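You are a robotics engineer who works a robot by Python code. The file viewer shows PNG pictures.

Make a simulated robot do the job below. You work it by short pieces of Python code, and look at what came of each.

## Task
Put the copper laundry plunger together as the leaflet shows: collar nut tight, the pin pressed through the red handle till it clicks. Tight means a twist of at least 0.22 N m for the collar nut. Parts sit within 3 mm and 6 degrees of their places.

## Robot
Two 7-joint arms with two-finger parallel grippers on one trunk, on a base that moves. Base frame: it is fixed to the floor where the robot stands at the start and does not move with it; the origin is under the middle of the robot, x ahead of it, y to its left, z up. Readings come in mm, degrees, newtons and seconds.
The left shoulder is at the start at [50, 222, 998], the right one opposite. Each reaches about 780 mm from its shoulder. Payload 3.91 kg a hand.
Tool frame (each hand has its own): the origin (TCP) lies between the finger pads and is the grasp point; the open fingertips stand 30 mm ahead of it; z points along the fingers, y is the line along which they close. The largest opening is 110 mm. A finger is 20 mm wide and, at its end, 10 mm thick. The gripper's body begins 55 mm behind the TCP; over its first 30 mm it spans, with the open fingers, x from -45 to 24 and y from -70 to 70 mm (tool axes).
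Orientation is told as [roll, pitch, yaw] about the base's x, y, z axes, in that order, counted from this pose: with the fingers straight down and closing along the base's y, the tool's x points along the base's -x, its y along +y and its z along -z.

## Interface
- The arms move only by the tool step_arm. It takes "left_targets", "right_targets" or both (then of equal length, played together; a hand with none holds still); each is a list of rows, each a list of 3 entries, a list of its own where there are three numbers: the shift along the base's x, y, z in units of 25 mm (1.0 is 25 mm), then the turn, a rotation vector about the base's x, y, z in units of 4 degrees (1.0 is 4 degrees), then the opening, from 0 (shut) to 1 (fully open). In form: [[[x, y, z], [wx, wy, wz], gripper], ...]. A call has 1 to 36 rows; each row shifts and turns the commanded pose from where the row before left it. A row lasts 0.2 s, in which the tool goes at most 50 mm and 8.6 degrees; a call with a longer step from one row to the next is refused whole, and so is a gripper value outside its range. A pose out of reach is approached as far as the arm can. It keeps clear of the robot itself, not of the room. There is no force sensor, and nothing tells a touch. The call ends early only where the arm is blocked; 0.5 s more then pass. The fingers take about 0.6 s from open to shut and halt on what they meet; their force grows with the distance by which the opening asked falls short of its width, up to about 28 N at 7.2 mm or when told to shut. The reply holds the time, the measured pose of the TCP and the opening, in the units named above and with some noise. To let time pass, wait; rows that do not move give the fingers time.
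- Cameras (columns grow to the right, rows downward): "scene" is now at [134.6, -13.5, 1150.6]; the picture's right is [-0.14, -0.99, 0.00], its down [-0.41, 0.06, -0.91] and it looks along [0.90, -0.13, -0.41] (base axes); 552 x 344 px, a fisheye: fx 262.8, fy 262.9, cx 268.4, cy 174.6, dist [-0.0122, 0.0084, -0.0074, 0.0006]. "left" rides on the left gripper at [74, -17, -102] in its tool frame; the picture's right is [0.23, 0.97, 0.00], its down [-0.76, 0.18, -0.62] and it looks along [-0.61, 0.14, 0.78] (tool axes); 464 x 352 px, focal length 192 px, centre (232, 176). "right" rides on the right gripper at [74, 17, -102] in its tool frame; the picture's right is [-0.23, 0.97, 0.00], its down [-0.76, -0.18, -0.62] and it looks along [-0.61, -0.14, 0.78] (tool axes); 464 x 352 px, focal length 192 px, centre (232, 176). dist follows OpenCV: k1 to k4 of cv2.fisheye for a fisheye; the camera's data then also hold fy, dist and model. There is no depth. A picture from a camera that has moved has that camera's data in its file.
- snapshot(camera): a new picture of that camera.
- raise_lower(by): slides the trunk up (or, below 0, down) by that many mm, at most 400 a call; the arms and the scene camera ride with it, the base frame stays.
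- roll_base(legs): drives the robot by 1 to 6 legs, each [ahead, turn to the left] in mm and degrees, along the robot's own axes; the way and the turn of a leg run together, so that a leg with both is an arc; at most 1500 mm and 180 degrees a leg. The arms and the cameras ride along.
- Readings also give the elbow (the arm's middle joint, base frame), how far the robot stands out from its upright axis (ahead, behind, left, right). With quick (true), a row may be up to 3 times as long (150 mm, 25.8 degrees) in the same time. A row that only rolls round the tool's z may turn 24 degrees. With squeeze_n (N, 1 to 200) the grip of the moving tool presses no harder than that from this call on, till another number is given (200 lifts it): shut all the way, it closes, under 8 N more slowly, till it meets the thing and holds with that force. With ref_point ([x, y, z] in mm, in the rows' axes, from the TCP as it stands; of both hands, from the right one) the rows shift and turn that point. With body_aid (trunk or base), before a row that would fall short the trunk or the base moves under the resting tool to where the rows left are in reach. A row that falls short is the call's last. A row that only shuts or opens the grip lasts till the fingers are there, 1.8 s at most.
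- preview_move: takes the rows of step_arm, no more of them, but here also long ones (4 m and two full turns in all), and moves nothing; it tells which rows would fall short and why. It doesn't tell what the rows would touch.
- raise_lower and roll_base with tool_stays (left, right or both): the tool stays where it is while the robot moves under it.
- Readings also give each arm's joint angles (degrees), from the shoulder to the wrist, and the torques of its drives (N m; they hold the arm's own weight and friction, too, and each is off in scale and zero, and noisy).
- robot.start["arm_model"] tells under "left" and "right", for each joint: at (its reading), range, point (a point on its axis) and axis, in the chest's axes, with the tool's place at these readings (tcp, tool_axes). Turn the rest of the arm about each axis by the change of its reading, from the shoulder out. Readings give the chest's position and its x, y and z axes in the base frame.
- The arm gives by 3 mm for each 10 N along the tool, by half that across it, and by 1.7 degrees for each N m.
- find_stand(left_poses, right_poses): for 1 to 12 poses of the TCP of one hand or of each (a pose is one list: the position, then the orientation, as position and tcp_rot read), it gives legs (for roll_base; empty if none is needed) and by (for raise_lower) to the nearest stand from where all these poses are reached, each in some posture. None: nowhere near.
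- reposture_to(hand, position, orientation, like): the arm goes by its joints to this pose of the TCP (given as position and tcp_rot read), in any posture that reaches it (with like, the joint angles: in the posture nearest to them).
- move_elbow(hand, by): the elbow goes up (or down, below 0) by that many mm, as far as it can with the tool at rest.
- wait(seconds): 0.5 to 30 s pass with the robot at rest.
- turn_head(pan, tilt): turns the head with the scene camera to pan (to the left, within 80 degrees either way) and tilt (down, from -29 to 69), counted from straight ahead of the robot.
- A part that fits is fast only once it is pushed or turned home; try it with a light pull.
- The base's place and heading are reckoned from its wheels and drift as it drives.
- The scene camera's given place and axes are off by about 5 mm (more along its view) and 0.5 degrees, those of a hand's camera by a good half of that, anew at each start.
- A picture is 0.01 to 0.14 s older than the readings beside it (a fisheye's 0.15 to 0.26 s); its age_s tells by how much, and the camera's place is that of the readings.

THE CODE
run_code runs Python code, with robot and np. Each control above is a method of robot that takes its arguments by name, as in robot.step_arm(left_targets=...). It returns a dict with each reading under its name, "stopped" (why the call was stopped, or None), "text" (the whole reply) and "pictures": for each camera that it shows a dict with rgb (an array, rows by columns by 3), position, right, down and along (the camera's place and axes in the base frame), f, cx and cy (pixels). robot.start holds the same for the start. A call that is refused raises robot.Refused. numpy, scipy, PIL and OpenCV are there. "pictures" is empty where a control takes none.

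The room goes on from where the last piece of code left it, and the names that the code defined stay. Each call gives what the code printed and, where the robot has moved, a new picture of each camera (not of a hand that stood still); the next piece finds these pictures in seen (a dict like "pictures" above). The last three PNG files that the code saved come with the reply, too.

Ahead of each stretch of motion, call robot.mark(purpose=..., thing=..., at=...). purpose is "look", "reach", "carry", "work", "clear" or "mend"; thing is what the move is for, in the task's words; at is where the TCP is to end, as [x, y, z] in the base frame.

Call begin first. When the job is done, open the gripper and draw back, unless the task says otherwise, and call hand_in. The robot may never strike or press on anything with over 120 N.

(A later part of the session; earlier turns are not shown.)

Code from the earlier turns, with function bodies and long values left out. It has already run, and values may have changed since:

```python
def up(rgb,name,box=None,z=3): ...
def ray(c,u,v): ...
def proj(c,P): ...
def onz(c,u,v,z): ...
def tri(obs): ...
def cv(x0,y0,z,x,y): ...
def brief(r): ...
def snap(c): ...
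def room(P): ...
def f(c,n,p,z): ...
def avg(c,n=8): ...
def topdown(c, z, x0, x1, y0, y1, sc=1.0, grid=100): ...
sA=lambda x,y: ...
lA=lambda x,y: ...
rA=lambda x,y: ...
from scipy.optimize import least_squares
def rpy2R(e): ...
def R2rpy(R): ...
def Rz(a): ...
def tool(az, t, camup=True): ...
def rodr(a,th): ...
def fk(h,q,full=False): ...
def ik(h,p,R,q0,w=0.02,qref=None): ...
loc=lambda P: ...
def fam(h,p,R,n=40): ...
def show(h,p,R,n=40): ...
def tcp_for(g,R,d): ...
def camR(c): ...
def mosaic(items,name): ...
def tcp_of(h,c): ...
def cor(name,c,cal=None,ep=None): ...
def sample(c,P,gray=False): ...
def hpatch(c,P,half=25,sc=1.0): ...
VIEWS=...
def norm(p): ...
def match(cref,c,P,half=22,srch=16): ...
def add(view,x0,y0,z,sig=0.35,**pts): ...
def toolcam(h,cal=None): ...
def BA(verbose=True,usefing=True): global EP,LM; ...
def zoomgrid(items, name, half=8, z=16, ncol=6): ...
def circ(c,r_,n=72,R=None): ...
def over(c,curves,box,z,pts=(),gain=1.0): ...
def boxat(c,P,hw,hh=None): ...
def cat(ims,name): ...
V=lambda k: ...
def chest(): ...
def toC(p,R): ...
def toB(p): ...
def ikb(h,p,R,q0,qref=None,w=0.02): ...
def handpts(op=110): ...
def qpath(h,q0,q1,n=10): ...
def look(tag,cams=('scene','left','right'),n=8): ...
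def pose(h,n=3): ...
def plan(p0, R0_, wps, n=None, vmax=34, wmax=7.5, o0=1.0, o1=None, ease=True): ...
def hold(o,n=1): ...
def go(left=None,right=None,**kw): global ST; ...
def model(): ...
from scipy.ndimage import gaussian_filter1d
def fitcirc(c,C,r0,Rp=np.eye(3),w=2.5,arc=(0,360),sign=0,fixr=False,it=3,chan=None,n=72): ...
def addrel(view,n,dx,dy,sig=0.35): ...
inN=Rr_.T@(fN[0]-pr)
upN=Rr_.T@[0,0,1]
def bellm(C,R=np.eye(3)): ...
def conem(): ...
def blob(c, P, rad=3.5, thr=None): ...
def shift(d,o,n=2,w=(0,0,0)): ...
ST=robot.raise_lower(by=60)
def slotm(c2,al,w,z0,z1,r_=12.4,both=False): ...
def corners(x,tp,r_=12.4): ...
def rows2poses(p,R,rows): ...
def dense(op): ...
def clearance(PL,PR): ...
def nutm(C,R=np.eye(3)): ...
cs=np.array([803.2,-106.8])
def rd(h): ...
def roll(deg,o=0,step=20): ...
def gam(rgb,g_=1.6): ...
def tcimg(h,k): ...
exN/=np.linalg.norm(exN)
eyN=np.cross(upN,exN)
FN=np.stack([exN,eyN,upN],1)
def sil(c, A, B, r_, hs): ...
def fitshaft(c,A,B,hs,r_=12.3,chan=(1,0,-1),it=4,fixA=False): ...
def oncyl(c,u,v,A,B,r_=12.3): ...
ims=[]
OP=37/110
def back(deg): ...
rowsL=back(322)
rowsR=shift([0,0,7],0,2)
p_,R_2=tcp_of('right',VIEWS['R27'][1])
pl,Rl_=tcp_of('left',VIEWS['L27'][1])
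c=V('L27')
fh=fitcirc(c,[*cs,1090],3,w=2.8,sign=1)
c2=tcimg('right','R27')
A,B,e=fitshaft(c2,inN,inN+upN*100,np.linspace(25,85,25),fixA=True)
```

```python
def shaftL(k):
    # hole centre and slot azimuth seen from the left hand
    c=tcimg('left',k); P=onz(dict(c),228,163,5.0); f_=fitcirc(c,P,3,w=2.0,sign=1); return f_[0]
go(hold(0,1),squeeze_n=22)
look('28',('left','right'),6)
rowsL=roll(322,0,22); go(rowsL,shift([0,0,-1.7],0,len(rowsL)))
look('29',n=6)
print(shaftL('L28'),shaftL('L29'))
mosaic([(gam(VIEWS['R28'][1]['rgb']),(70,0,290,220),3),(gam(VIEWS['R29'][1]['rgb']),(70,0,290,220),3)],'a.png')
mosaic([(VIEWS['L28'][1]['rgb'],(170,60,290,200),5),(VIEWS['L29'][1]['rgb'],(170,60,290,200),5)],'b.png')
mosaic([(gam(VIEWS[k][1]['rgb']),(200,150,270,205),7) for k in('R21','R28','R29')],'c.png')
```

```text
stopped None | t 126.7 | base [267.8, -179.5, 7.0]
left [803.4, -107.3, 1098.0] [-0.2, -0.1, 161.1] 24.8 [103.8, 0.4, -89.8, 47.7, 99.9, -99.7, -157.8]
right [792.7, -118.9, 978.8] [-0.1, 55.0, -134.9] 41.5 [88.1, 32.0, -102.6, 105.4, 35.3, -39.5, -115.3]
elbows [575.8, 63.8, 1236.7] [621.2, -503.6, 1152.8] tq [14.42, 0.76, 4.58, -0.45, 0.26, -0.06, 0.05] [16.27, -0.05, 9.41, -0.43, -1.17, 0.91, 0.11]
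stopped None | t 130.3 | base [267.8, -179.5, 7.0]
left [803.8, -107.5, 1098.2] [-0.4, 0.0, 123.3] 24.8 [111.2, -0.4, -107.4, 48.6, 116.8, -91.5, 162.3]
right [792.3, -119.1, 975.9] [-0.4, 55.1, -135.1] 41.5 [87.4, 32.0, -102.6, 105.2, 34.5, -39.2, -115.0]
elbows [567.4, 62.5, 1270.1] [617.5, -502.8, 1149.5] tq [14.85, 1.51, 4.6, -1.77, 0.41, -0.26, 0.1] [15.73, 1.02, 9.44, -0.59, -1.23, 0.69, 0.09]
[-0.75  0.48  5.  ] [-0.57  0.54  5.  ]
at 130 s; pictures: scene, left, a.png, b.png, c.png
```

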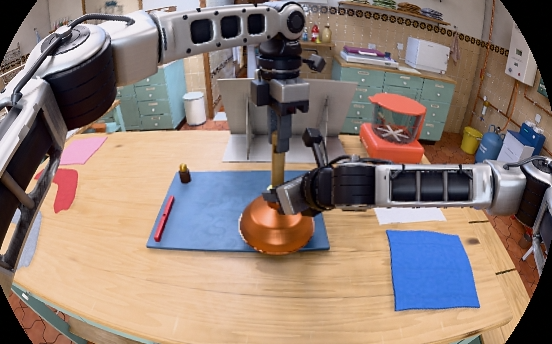

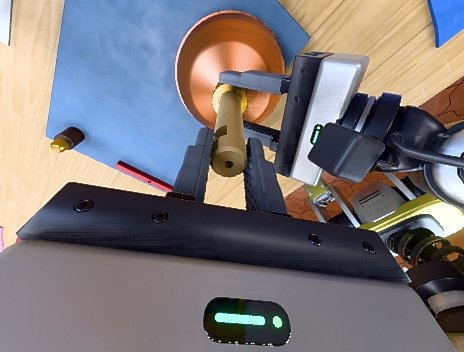

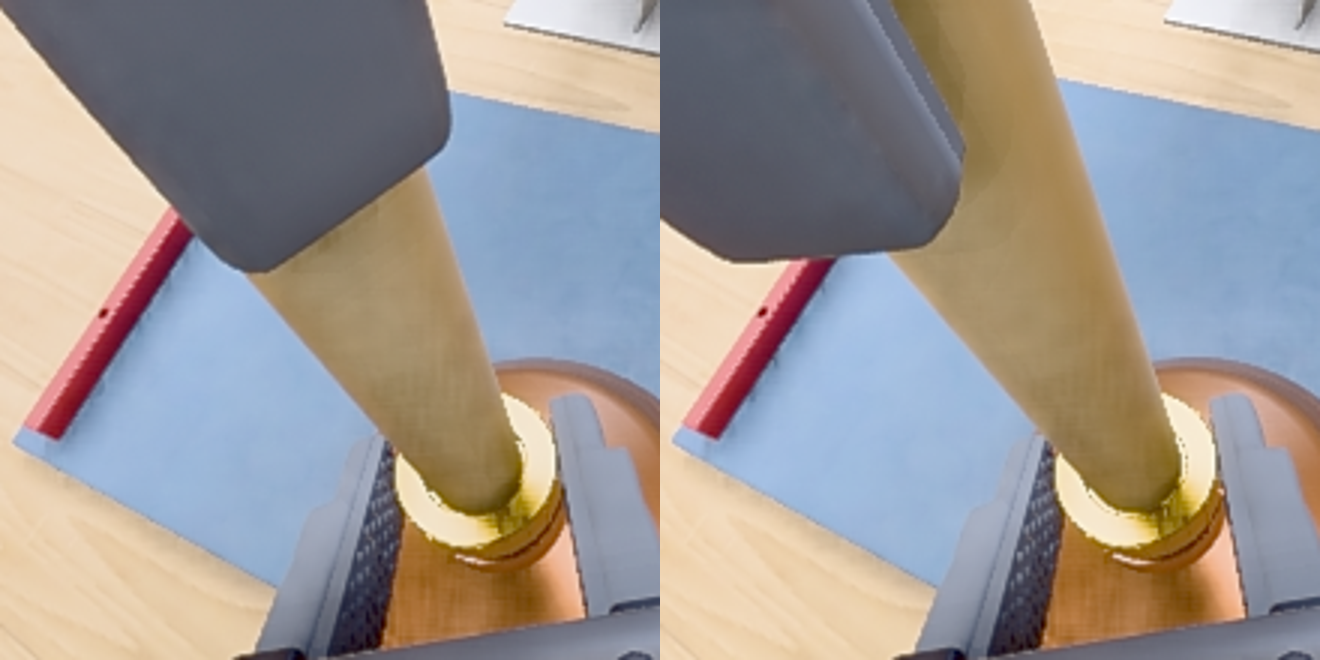

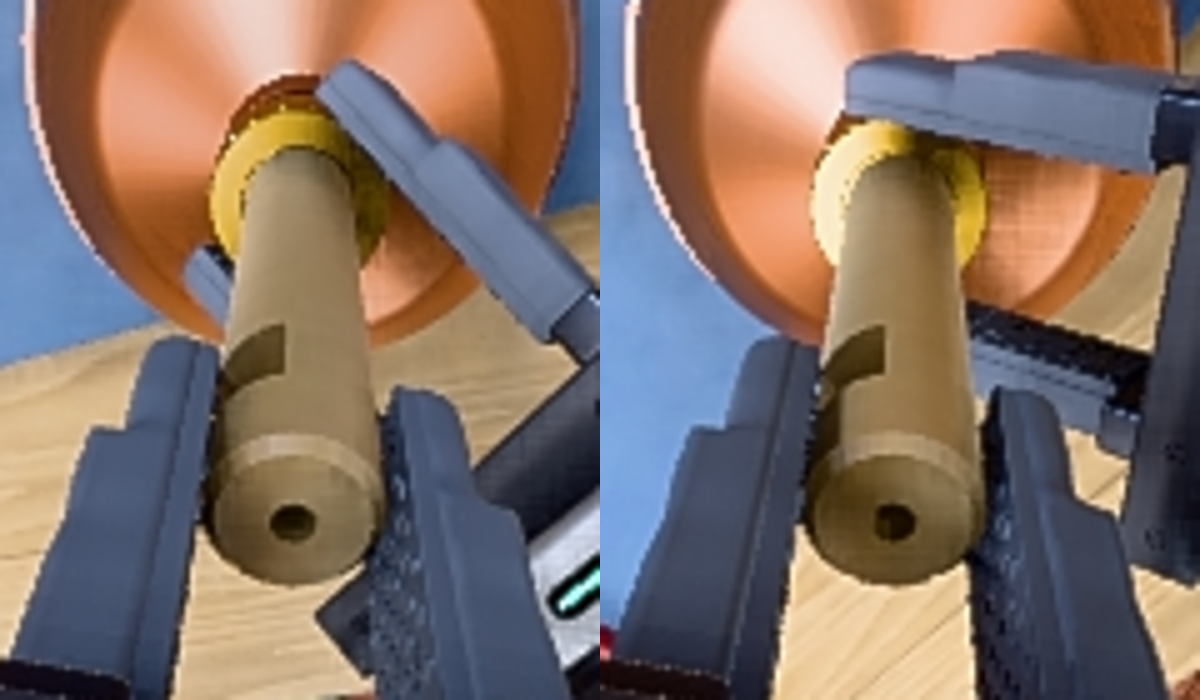

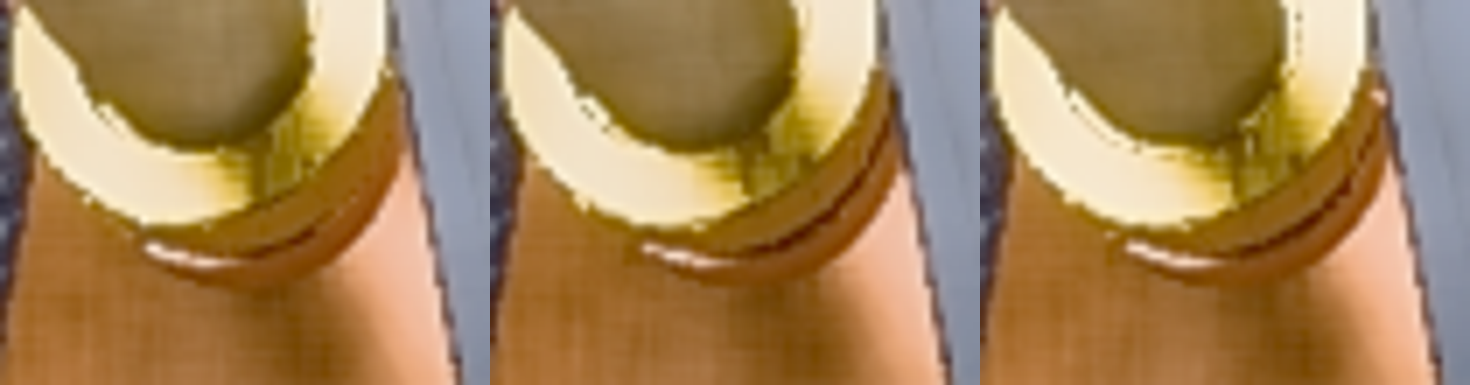

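```python
def regrip(deg=322):
    go(back(deg)+hold(OP,1)+hold(0,1),squeeze_n=22)
def stroke(chunks,tag):
    done=0
    for dg in chunks:
        rowsL=roll(dg,0,20); go(rowsL,shift([0,0,-2.0*dg/360],0,len(rowsL))); done+=dg
        tq=ST['left_joint torques'][6]; print('>> turned',done,'torque',tq)
        if tq>0.2: break
    return done
regrip(); look('30',('left','right'),6)
done=stroke([161,161],'')
look('31',n=6)
print(shaftL('L30'),shaftL('L31'))
mosaic([(VIEWS['L30'][1]['rgb'],(170,60,290,200),5),(VIEWS['L31'][1]['rgb'],(170,60,290,200),5)],'b.png')
mosaic([(gam(VIEWS[k][1]['rgb']),(200,125,270,205),7) for k in('R28','R30','R31')],'c.png')
```

```text
stopped None | t 134.9 | base [267.8, -179.5, 7.0]
left [801.9, -106.2, 1098.0] [-0.1, -0.3, 161.0] 24.6 [103.1, 0.7, -89.2, 48.2, 99.2, -99.6, -157.6]
right [792.0, -120.3, 975.1] [0.0, 55.1, -135.0] 41.5 [87.0, 31.9, -102.6, 105.0, 33.9, -39.3, -114.8]
elbows [575.4, 65.7, 1237.8] [619.8, -502.5, 1154.1] tq [13.82, 0.2, 4.29, -0.36, 0.2, -0.05, 0.02] [17.4, 0.38, 9.86, -0.27, -1.21, 0.91, 0.03]
stopped None | t 137.1 | base [267.8, -179.5, 7.0]
left [802.3, -105.8, 1098.1] [0.1, -0.6, -37.7] 24.2 [106.9, 1.0, -96.7, 49.0, 106.8, -95.7, 3.2]
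right [790.4, -119.5, 974.6] [0.5, 55.1, -134.3] 41.5 [87.5, 32.0, -102.7, 105.3, 34.3, -39.3, -115.1]
elbows [568.7, 68.2, 1248.0] [622.9, -504.4, 1151.3] tq [13.71, 1.36, 3.28, -1.64, -0.04, -0.85, 0.05] [17.41, 1.87, 9.94, -1.48, -1.12, 0.37, 0.21]
>> turned 161 torque 0.05
stopped None | t 139.4 | base [267.8, -179.5, 7.0]
left [801.9, -106.4, 1098.6] [-0.1, 0.0, 123.4] 24.2 [111.0, -0.5, -107.1, 48.0, 116.7, -91.9, 162.2]
right [791.3, -119.0, 974.8] [-0.7, 54.9, -135.5] 41.5 [87.2, 32.0, -102.7, 104.9, 34.7, -38.9, -115.1]
elbows [565.4, 58.5, 1268.7] [619.5, -504.8, 1153.2] tq [13.27, 0.41, 4.43, -1.71, 0.38, -0.23, 0.03] [17.51, -0.52, 10.18, -0.29, -1.46, 1.02, -0.13]
>> turned 322 torque 0.03
[0.34 0.35 5.  ] [0.84 0.34 5.  ]
at 139 s; pictures: scene, b.png, c.png
```

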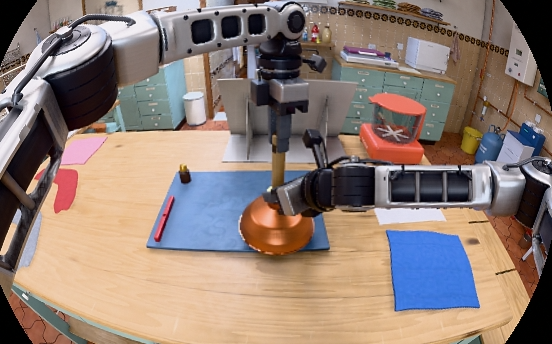

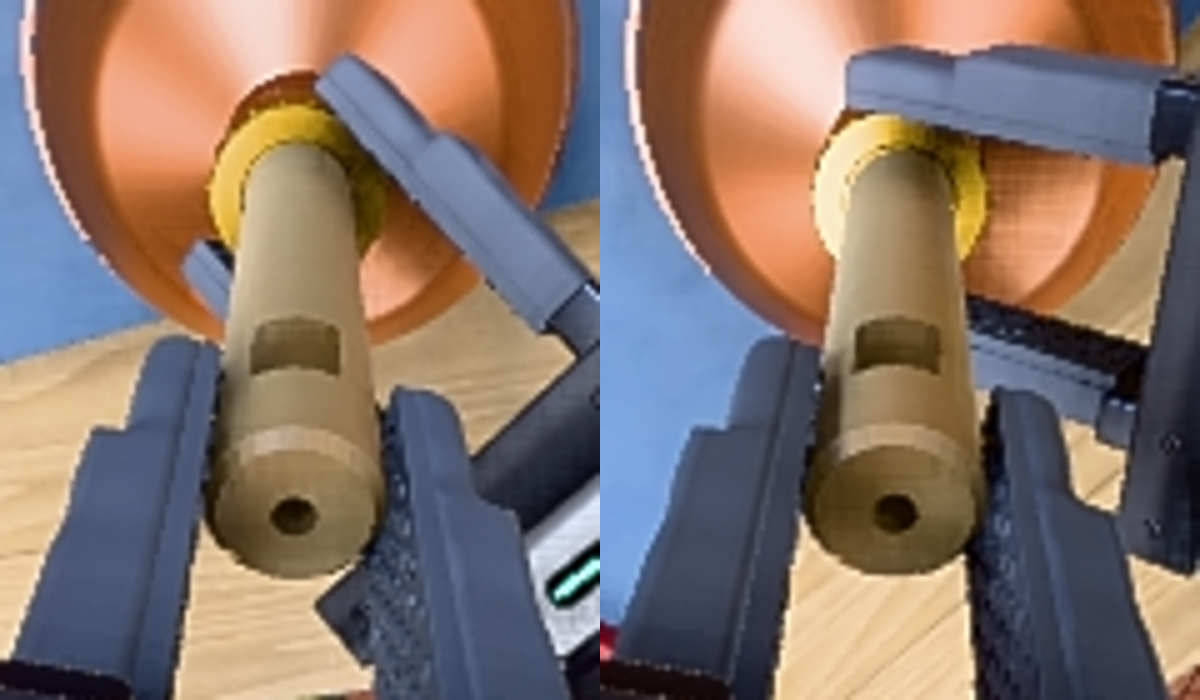

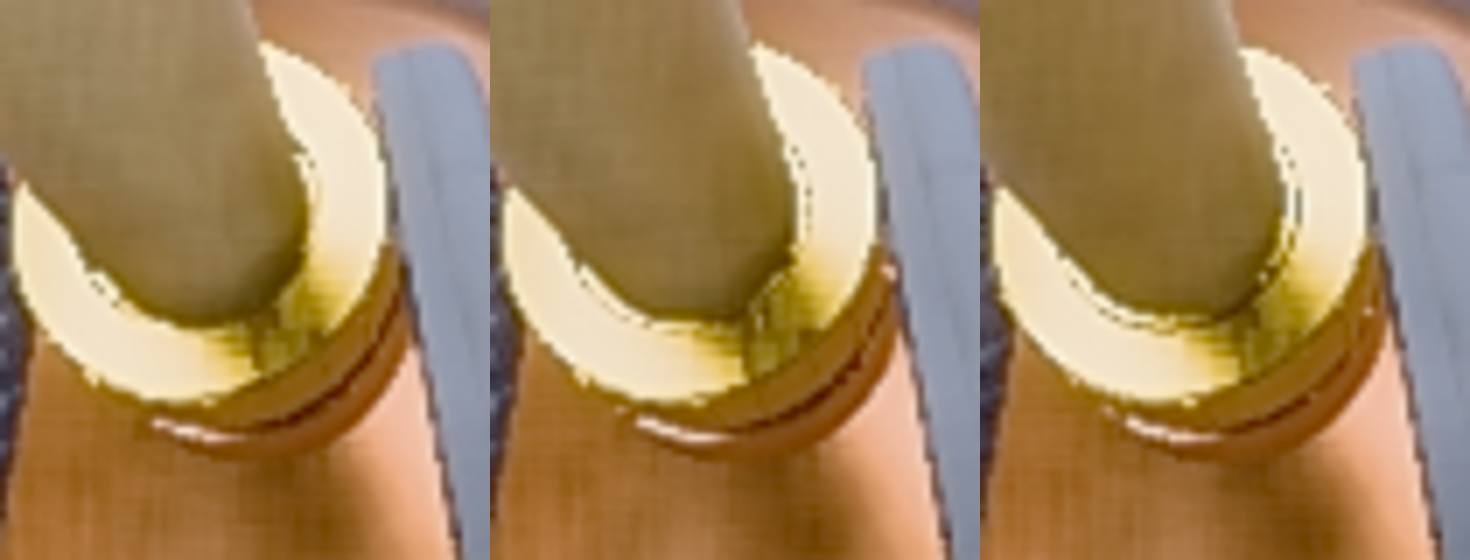

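```python
up(gam(VIEWS['R31'][1]['rgb']),'a.png',(130,20,240,130),9)
mosaic([(gam(VIEWS[k][1]['rgb'],1.8),(258,180,298,220),14) for k in('D27','D29','D31')],'b.png')
for k in('L23','L26','L28','L29','L30','L31'):
    c=tcimg('left',k); A0=shaftL(k)
    A,B,e=fitshaft(c,A0,A0+[0,0,100],np.linspace(45,105,20))
    a=(B-A)/np.linalg.norm(B-A); out=[]
    # top hole on the axis
    o_,d_=ray(c,*proj(c,A0)); t=np.linalg.lstsq(np.stack([d_,-a],1),A-o_,rcond=None)[0]; htop=t[1]
    f_=fitcirc(c,A+a*128,21,w=2,arc=(-150,-50) ,fixr=False,chan=[0,1,-1],sign=-1)
    g_=fitcirc(c,A+a*128,21,w=2,arc=(-110,30),fixr=True,chan=[0,1,0],sign=-1)
    o_,d_=ray(c,*proj(c,g_[0])); t=np.linalg.lstsq(np.stack([d_,-a],1),A-o_,rcond=None)[0]
    print(k,A,a*100,round(htop,1),round(t[1]-htop,1),round(g_[2],2))
```

```text
L23 [-0.79 -0.13  4.88] [ 1.74  0.1  99.98] 2.5 120.2 0.27
L26 [ 5.47 -0.78  5.06] [-7.03  0.85 99.75] -6.9 143.6 0.2
L28 [1.   0.04 4.91] [  0.4   -0.83 100.  ] -2.4 123.2 0.27
L29 [ 5.92 -0.98  5.09] [-8.23  1.21 99.65] -10.8 151.8 0.22
L30 [0.48 0.3  5.  ] [ 1.   -1.26 99.99] -0.2 123.6 0.22
L31 [ 6.22 -0.75  5.11] [-7.26  0.78 99.73] -9.0 150.0 0.27
at 139 s; pictures: a.png, b.png
```

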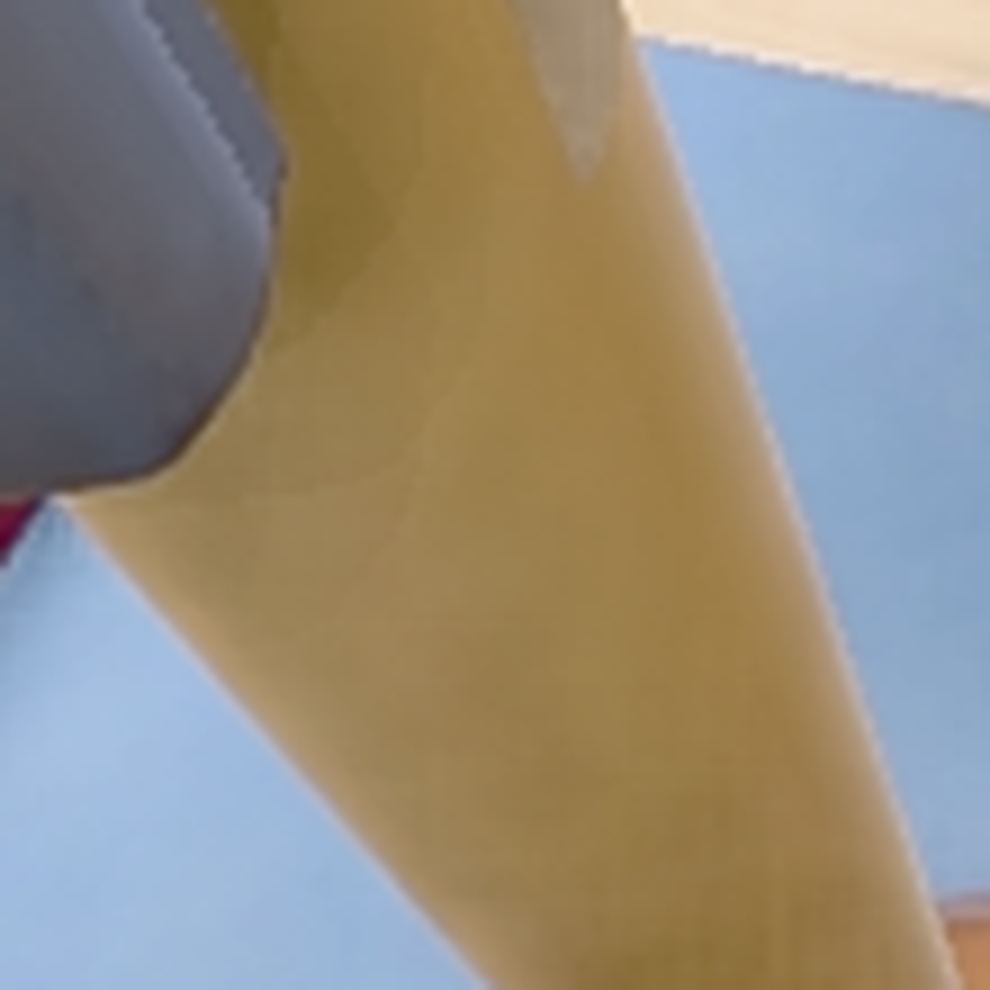

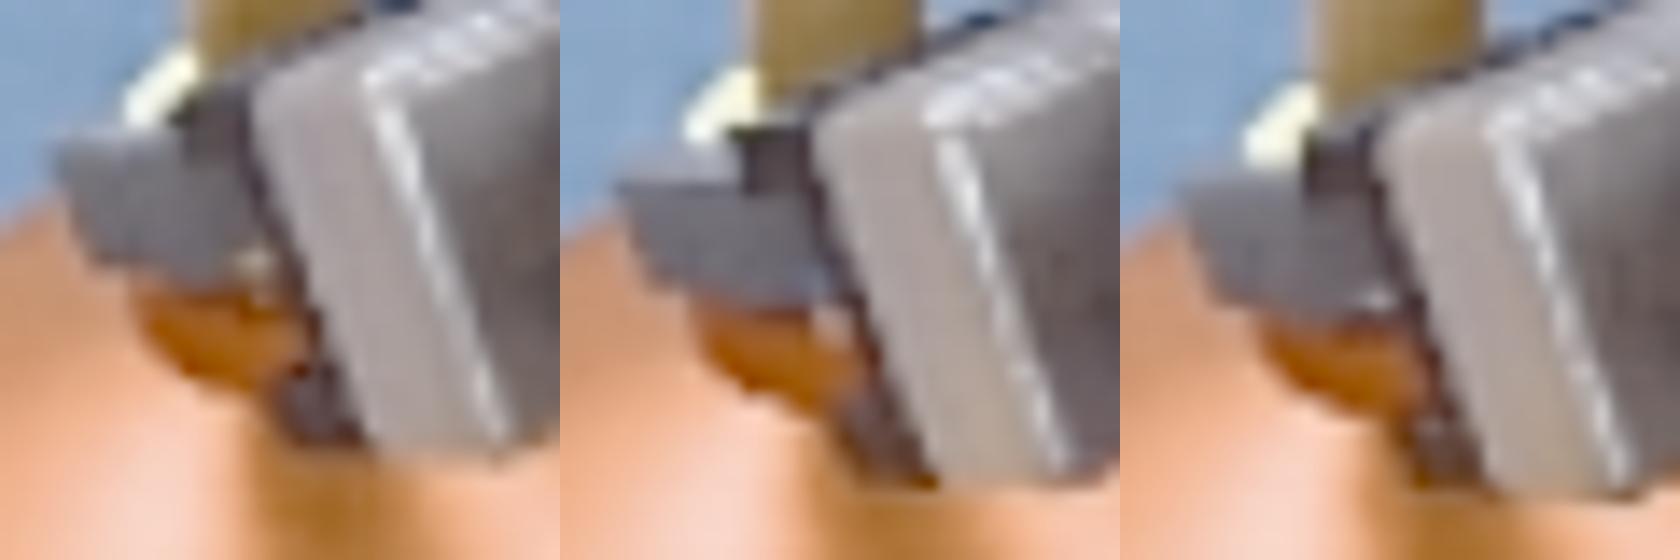

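```python
c=tcimg('right','R31'); A,B,e=fitshaft(c,inN,inN+upN*100,np.linspace(25,80,25),fixA=True); print(FN.T@(B-inN),e,oncyl(c,195,41.2,A,B))
```

```text
[  1.39  -0.67 100.  ] 0.09470801361493209 (np.float64(95.03555298355718), np.float64(61.71208529135043))
at 139 s; pictures: none, as the robot has not moved
```

```python
def stroke(chunks):
    done=0
    for dg in chunks:
        rowsL=roll(dg,0,23); go(rowsL,shift([0,0,-1.5*dg/360],0,len(rowsL))); done+=dg
        tq=ST['left_joint torques'][6]; print('>> turned',done,'torque',tq)
        if tq>0.2: break
    return done,tq
for i,ch in enumerate(([322],[161,161])):
    regrip(); look('32',('left',),3)
    done,tq=stroke(ch)
    if tq>0.2: break
look('33',n=6)
print(shaftL('L32'),shaftL('L33'))
mosaic([(VIEWS['L32'][1]['rgb'],(170,60,290,200),5),(VIEWS['L33'][1]['rgb'],(170,60,290,200),5)],'a.png')
mosaic([(gam(VIEWS[k][1]['rgb']),(200,125,270,205),7) for k in('R31','R33')],'b.png')
up(gam(VIEWS['R33'][1]['rgb']),'c.png',(110,0,240,110),8)
```

```text
stopped None | t 143.9 | base [267.8, -179.5, 7.0]
left [801.9, -108.7, 1098.1] [-0.1, -0.2, 161.1] 24.2 [103.0, 0.7, -88.7, 48.2, 98.9, -99.8, -157.4]
right [790.9, -118.8, 974.5] [-0.1, 55.1, -135.0] 41.5 [86.9, 32.0, -102.6, 105.1, 33.7, -39.2, -114.7]
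elbows [578.1, 64.6, 1238.4] [616.0, -505.7, 1153.2] tq [13.65, 0.78, 4.25, 0.1, 0.16, -0.11, 0.07] [16.54, 0.89, 10.03, -0.42, -1.3, 0.93, 0.02]
stopped None | t 147.3 | base [267.9, -179.5, 7.0]
left [802.1, -107.9, 1096.5] [0.2, -0.3, 122.6] 25.0 [110.6, -0.4, -106.6, 48.3, 116.2, -92.2, 161.7]
right [791.7, -117.9, 972.5] [-0.4, 55.0, -135.0] 40.1 [87.0, 31.8, -102.8, 104.6, 34.3, -38.6, -115.2]
elbows [567.0, 58.8, 1268.0] [619.5, -503.1, 1150.9] tq [14.16, 1.59, 4.17, -2.72, -0.13, 0.03, 0.23] [16.18, -0.32, 8.87, 0.05, -1.0, 0.61, 0.09]
>> turned 322 torque 0.23
[-0.26  0.42  5.  ] [1.18 0.3  5.  ]
at 147 s; pictures: scene, a.png, b.png, c.png
```

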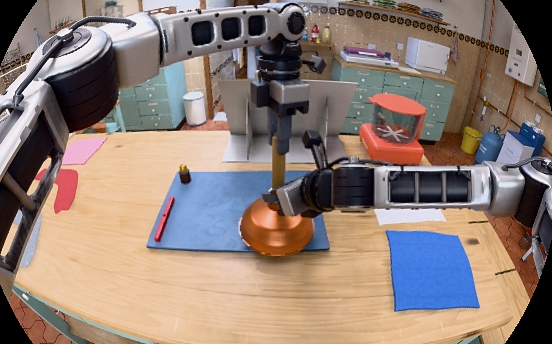

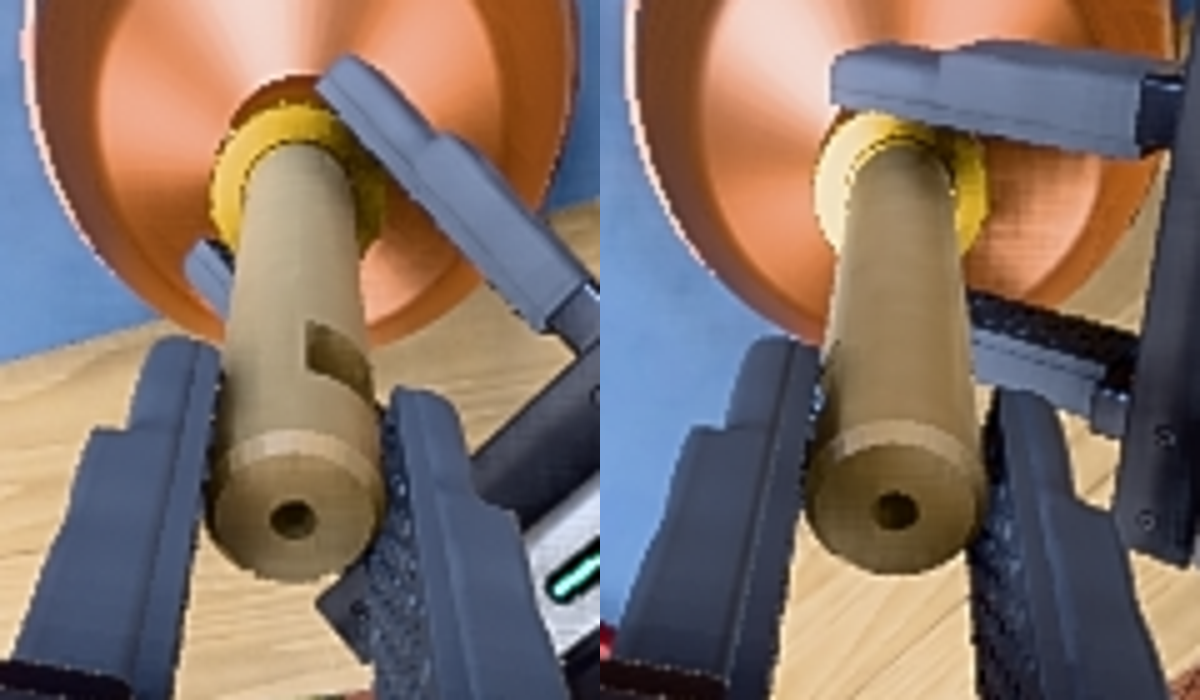

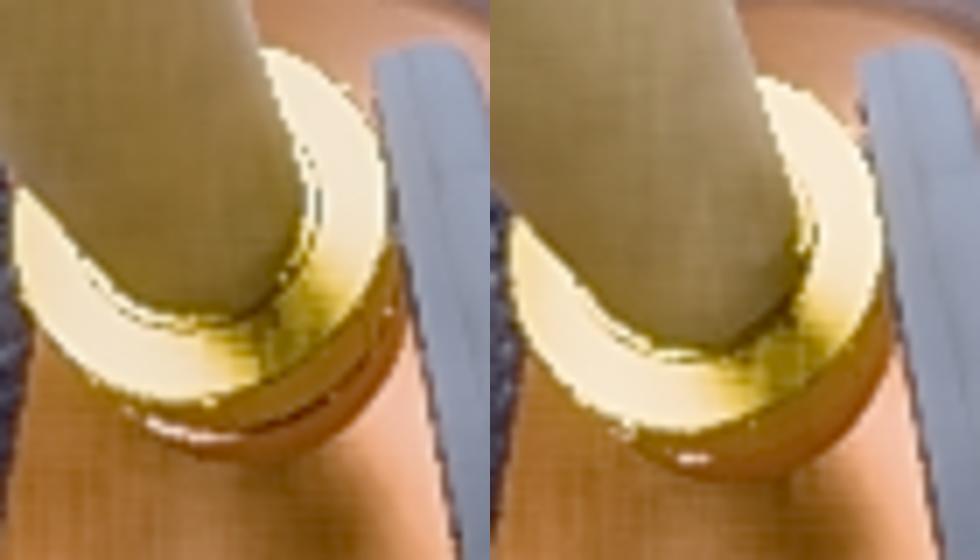

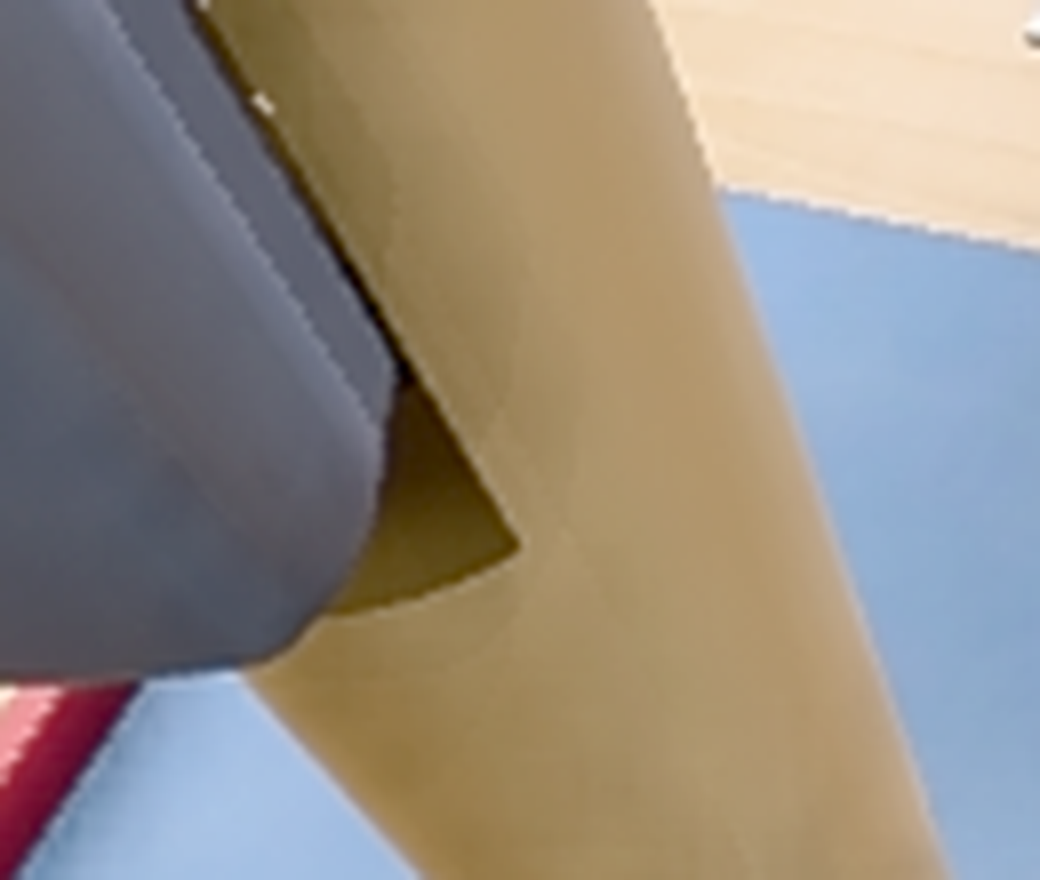

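```python
c=tcimg('right','R33')
fo=fitcirc(c,inN-exN*0+[0,0,-3],20.8,Rp=FN,w=2.5,arc=(-100,130),chan=[0,1,0],sign=-1); print(fo,FN.T@(fo[0]-inN))
fo1=fitcirc(tcimg('right','R31'),inN,20.8,Rp=FN,w=2.5,arc=(-100,130),chan=[0,1,0],sign=-1); print(fo1,FN.T@(fo1[0]-inN))
inN2=inN+(fo[0]-fo1[0])
A,B,e=fitshaft(c,inN2,inN2+upN*100,np.linspace(25,80,25),fixA=True); print(FN.T@(B-inN2),e,oncyl(c,174.9,68.5,A,B))
def stack(C,up_=upN,gap=0): return [circ(C,20.8,R=FN),circ(C-up_*13.3,20.8,R=FN),circ(C-up_*(13.3+gap+15),20.5,R=FN),circ(C-up_*(13.3+gap+80.5),85,R=FN)]
a=(B-A)/100
cat([over(c,stack(inN2,a,0),(195,115,325,215),7,gain=1.6),over(tcimg('right','R21'),stack(inN,upN,5),(195,115,325,215),7,gain=1.6)],'a.png')
mosaic([(gam(VIEWS[k][1]['rgb']),(230,170,330,265),7) for k in('D21','D33')],'b.png')
```

```text
(array([-1.22,  0.08, 17.22]), np.float64(20.177483880869506), np.float64(0.18894114779917484)) [4.64 0.44 1.69]
(array([-0.19, -0.44, 21.74]), np.float64(20.689600015078568), np.float64(0.18200560633043078)) [ 0.32 -0.08 -0.  ]
[ -0.63  -0.93 100.01] 0.10399609275152155 (np.float64(93.5447809981803), np.float64(21.19847089961836))
at 147 s; pictures: a.png, b.png
```

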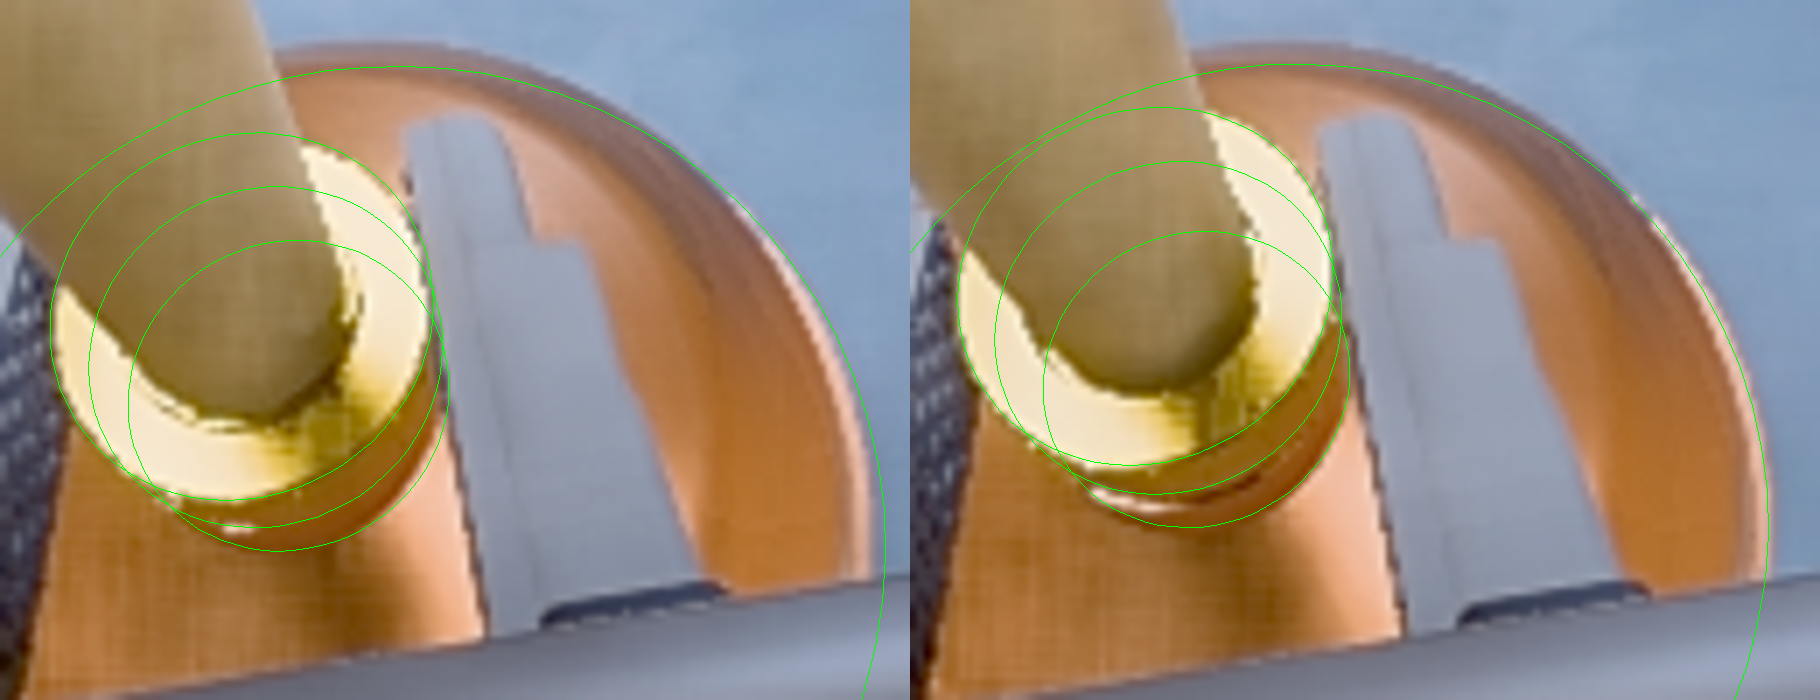

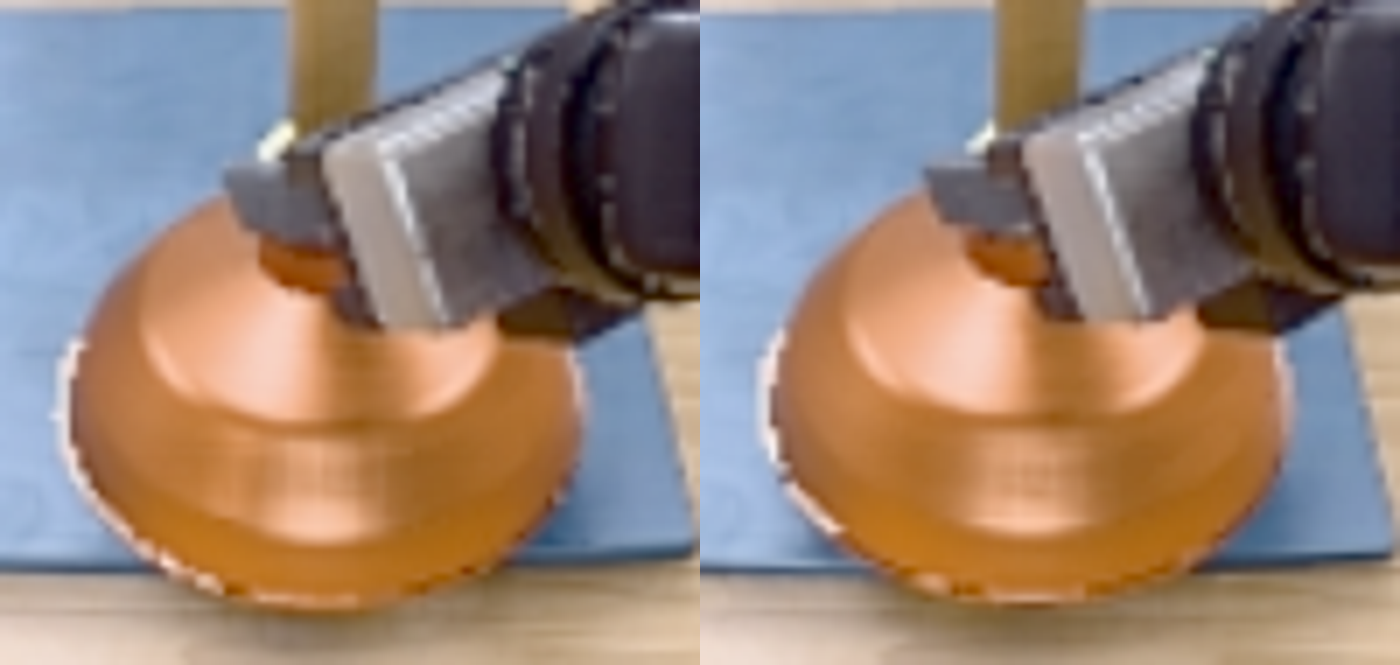

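```python
rowsL=shift([0,0,2],OP,1)+roll(-92,OP,23.5)+hold(OP,1)+hold(0,1)
go(rowsL,shift([0,0,3.5],0,2),squeeze_n=200)
look('34',('left','right'),6)
for i in range(3):
    go(roll(8,0,8)); print('>> torque',ST['left_joint torques'][6])
    if ST['left_joint torques'][6]>0.33: break
look('35',n=6)
mosaic([(VIEWS['L34'][1]['rgb'],(170,60,290,200),5),(VIEWS['L35'][1]['rgb'],(170,60,290,200),5)],'a.png')
mosaic([(gam(VIEWS[k][1]['rgb']),(100,0,280,210),4) for k in('R34','R35')],'b.png')
```

```text
stopped None | t 149.3 | base [267.8, -179.5, 7.0]
left [802.2, -107.7, 1099.6] [-0.1, -0.3, 30.9] 24.5 [108.0, 0.4, -99.6, 48.4, 109.4, -94.9, 71.2]
right [791.1, -119.2, 978.1] [0.0, 55.1, -135.0] 40.1 [87.4, 32.0, -102.6, 105.3, 34.4, -39.4, -115.0]
elbows [572.6, 62.2, 1258.7] [620.1, -503.2, 1151.9] tq [13.91, 1.7, 3.87, -1.51, 0.01, -0.28, 0.04] [16.7, 0.55, 9.68, -0.49, -1.24, 0.87, 0.06]
stopped None | t 150.0 | base [267.8, -179.5, 7.0]
left [802.3, -107.3, 1099.5] [-0.2, -0.1, 39.1] 24.5 [108.0, 0.6, -99.6, 48.6, 109.4, -94.8, 79.3]
right [791.1, -119.2, 978.0] [0.0, 55.1, -134.6] 40.1 [87.5, 32.1, -102.7, 105.3, 34.4, -39.0, -115.2]
elbows [572.6, 61.6, 1256.2] [615.7, -506.1, 1150.8] tq [14.0, 1.61, 3.88, -1.49, -0.08, -0.18, 0.24] [16.18, 1.46, 9.92, -0.19, -1.24, 0.54, 0.21]
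>> torque 0.24
stopped None | t 150.6 | base [267.8, -179.5, 7.0]
left [802.2, -107.4, 1099.7] [-0.3, -0.1, 46.4] 24.4 [108.1, 0.6, -99.6, 48.6, 109.5, -94.8, 86.9]
right [791.4, -119.5, 978.2] [-0.1, 55.1, -134.6] 40.1 [87.6, 32.2, -102.8, 105.2, 34.7, -38.7, -115.4]
elbows [572.6, 61.6, 1256.2] [617.7, -503.7, 1152.5] tq [13.54, 1.28, 4.07, -1.44, -0.06, -0.02, 0.32] [15.7, 0.68, 10.04, -0.02, -1.17, 0.53, 0.21]
>> torque 0.32
stopped None | t 151.1 | base [267.8, -179.5, 7.0]
left [803.3, -105.9, 1099.6] [0.0, -0.1, 54.9] 24.8 [108.1, 0.5, -99.7, 48.3, 109.6, -94.9, 95.1]
right [791.4, -119.4, 978.5] [-0.4, 55.0, -134.9] 40.1 [87.6, 32.1, -102.7, 105.2, 34.9, -38.9, -115.3]
elbows [570.0, 61.7, 1257.2] [617.7, -503.7, 1152.5] tq [14.01, 1.11, 4.36, -2.2, -0.12, 0.01, 0.29] [15.72, 0.18, 9.12, -0.29, -1.11, 0.62, 0.2]
>> torque 0.29
at 151 s; pictures: scene, right, left, a.png, b.png
```

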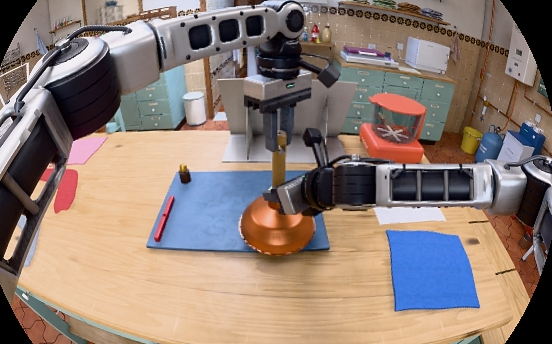

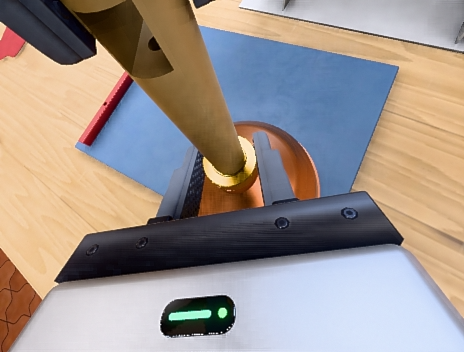

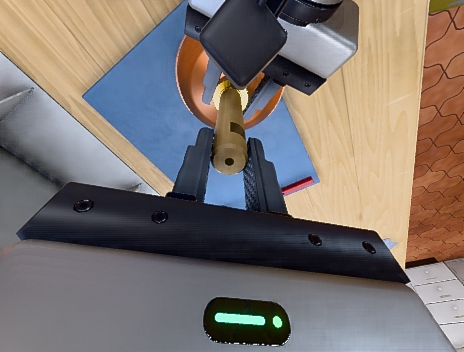

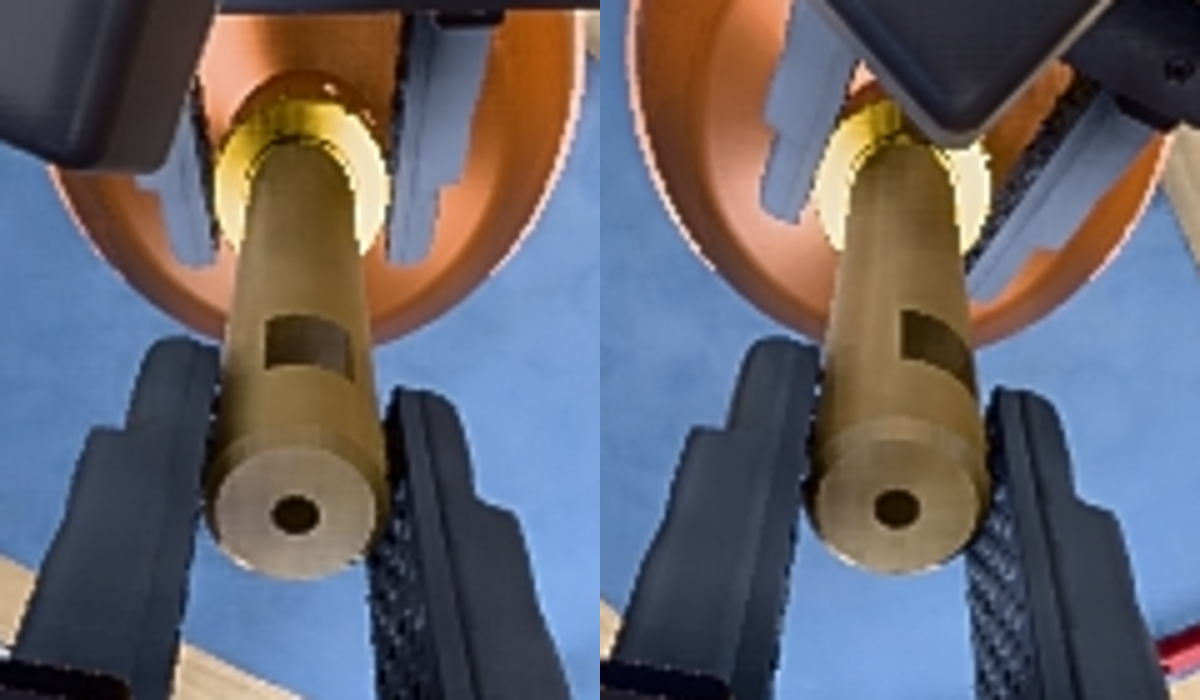

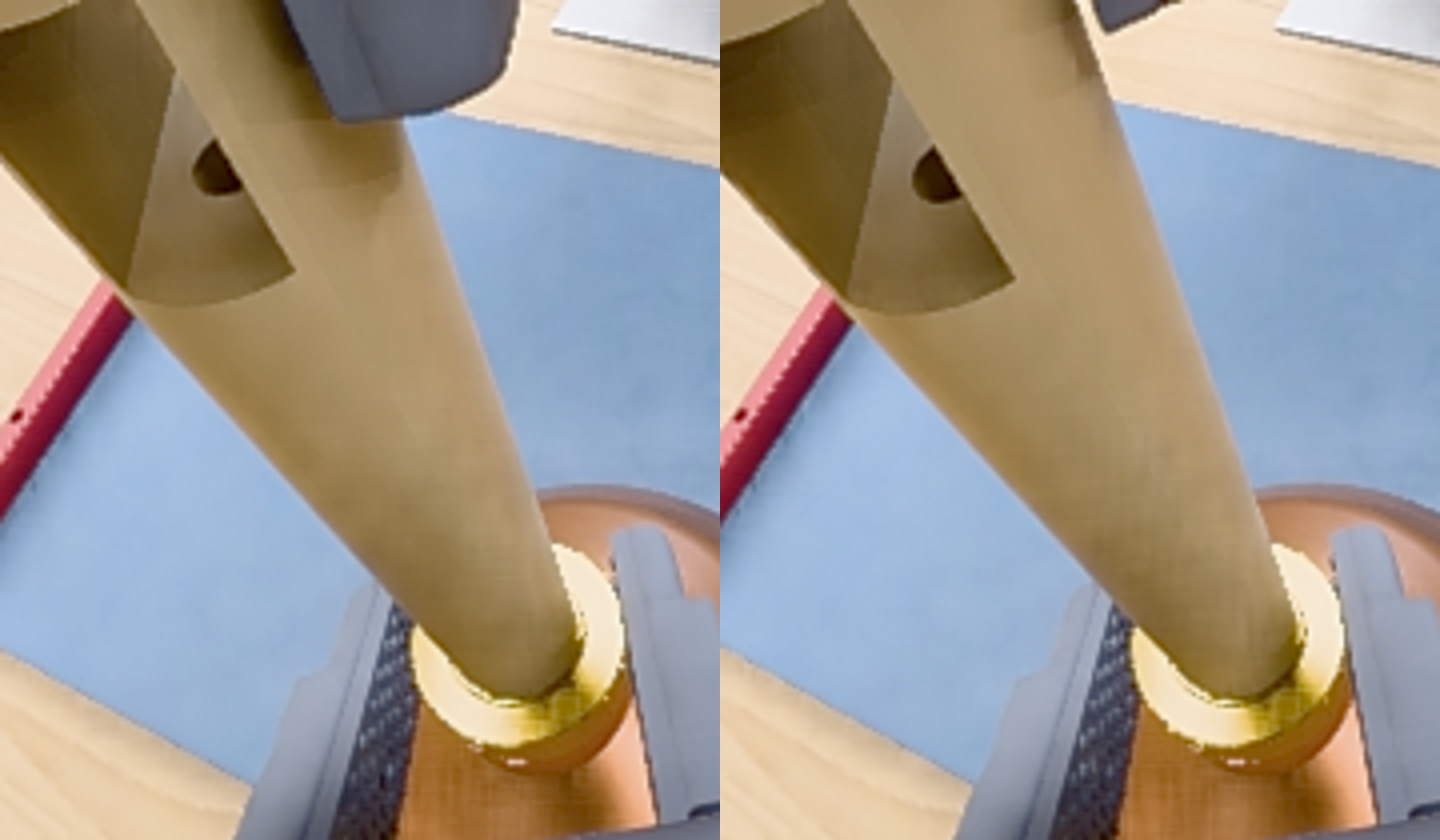

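```python
robot.mark(purpose="carry",thing="plunger",at=[802,-107,1088])
OR=58/110
rowsL=hold(0,3)+roll(-60,0,15)+shift([0,0,-9],0,3)
rowsR=shift([0,0,-3],OR,2)+shift([-1.5,-1.5,-3],OR,1)+hold(OR,4)+shift([0,0,-8],OR,3)
go(rowsL,rowsR)
look('36',n=6)
pr,Rr_=tcp_of('right',VIEWS['R36'][1]); pl,Rl_=tcp_of('left',VIEWS['L36'][1]); print(pr+Rr_@inN,pl,R2rpy(Rl_))
c=tcimg('right','R36')
fo=fitcirc(c,inN,20.7,Rp=FN,w=3,arc=(-100,130),chan=[0,1,0],sign=-1); print(fo,FN.T@(fo[0]-inN))
cat([over(c,stack(fo[0]),(120,0,325,215),4,gain=1.6),over(V('L36'),[],(170,0,300,200),4)],'a.png')
mosaic([(gam(VIEWS[k][1]['rgb']),(230,120,335,265),7) for k in('D21','D36')],'b.png')
```

```text
stopped None | t 153.6 | base [267.8, -179.5, 7.0]
left [802.7, -108.5, 1089.9] [0.0, -0.4, -4.7] 24.5 [106.4, 0.8, -97.8, 49.4, 107.0, -94.7, 36.4]
right [788.7, -121.7, 963.6] [0.2, 55.5, -135.2] 57.9 [85.2, 32.4, -102.5, 105.4, 31.0, -39.3, -113.6]
elbows [572.4, 65.5, 1248.5] [620.2, -503.0, 1142.9] tq [15.55, 1.6, 5.28, -1.98, 0.02, -0.21, -0.04] [12.75, 0.04, 6.48, -0.45, -0.45, 0.41, -0.01]
[ 802.16 -107.83  951.93] [ 803.02 -108.59 1089.78] [ 0.02 -0.29 -4.76]
(array([ 0.26, -2.59, 22.41]), np.float64(20.852355011449223), np.float64(0.22248918238698034)) [-0.49 -2.23  0.  ]
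at 154 s; pictures: scene, right, left, a.png, b.png
```

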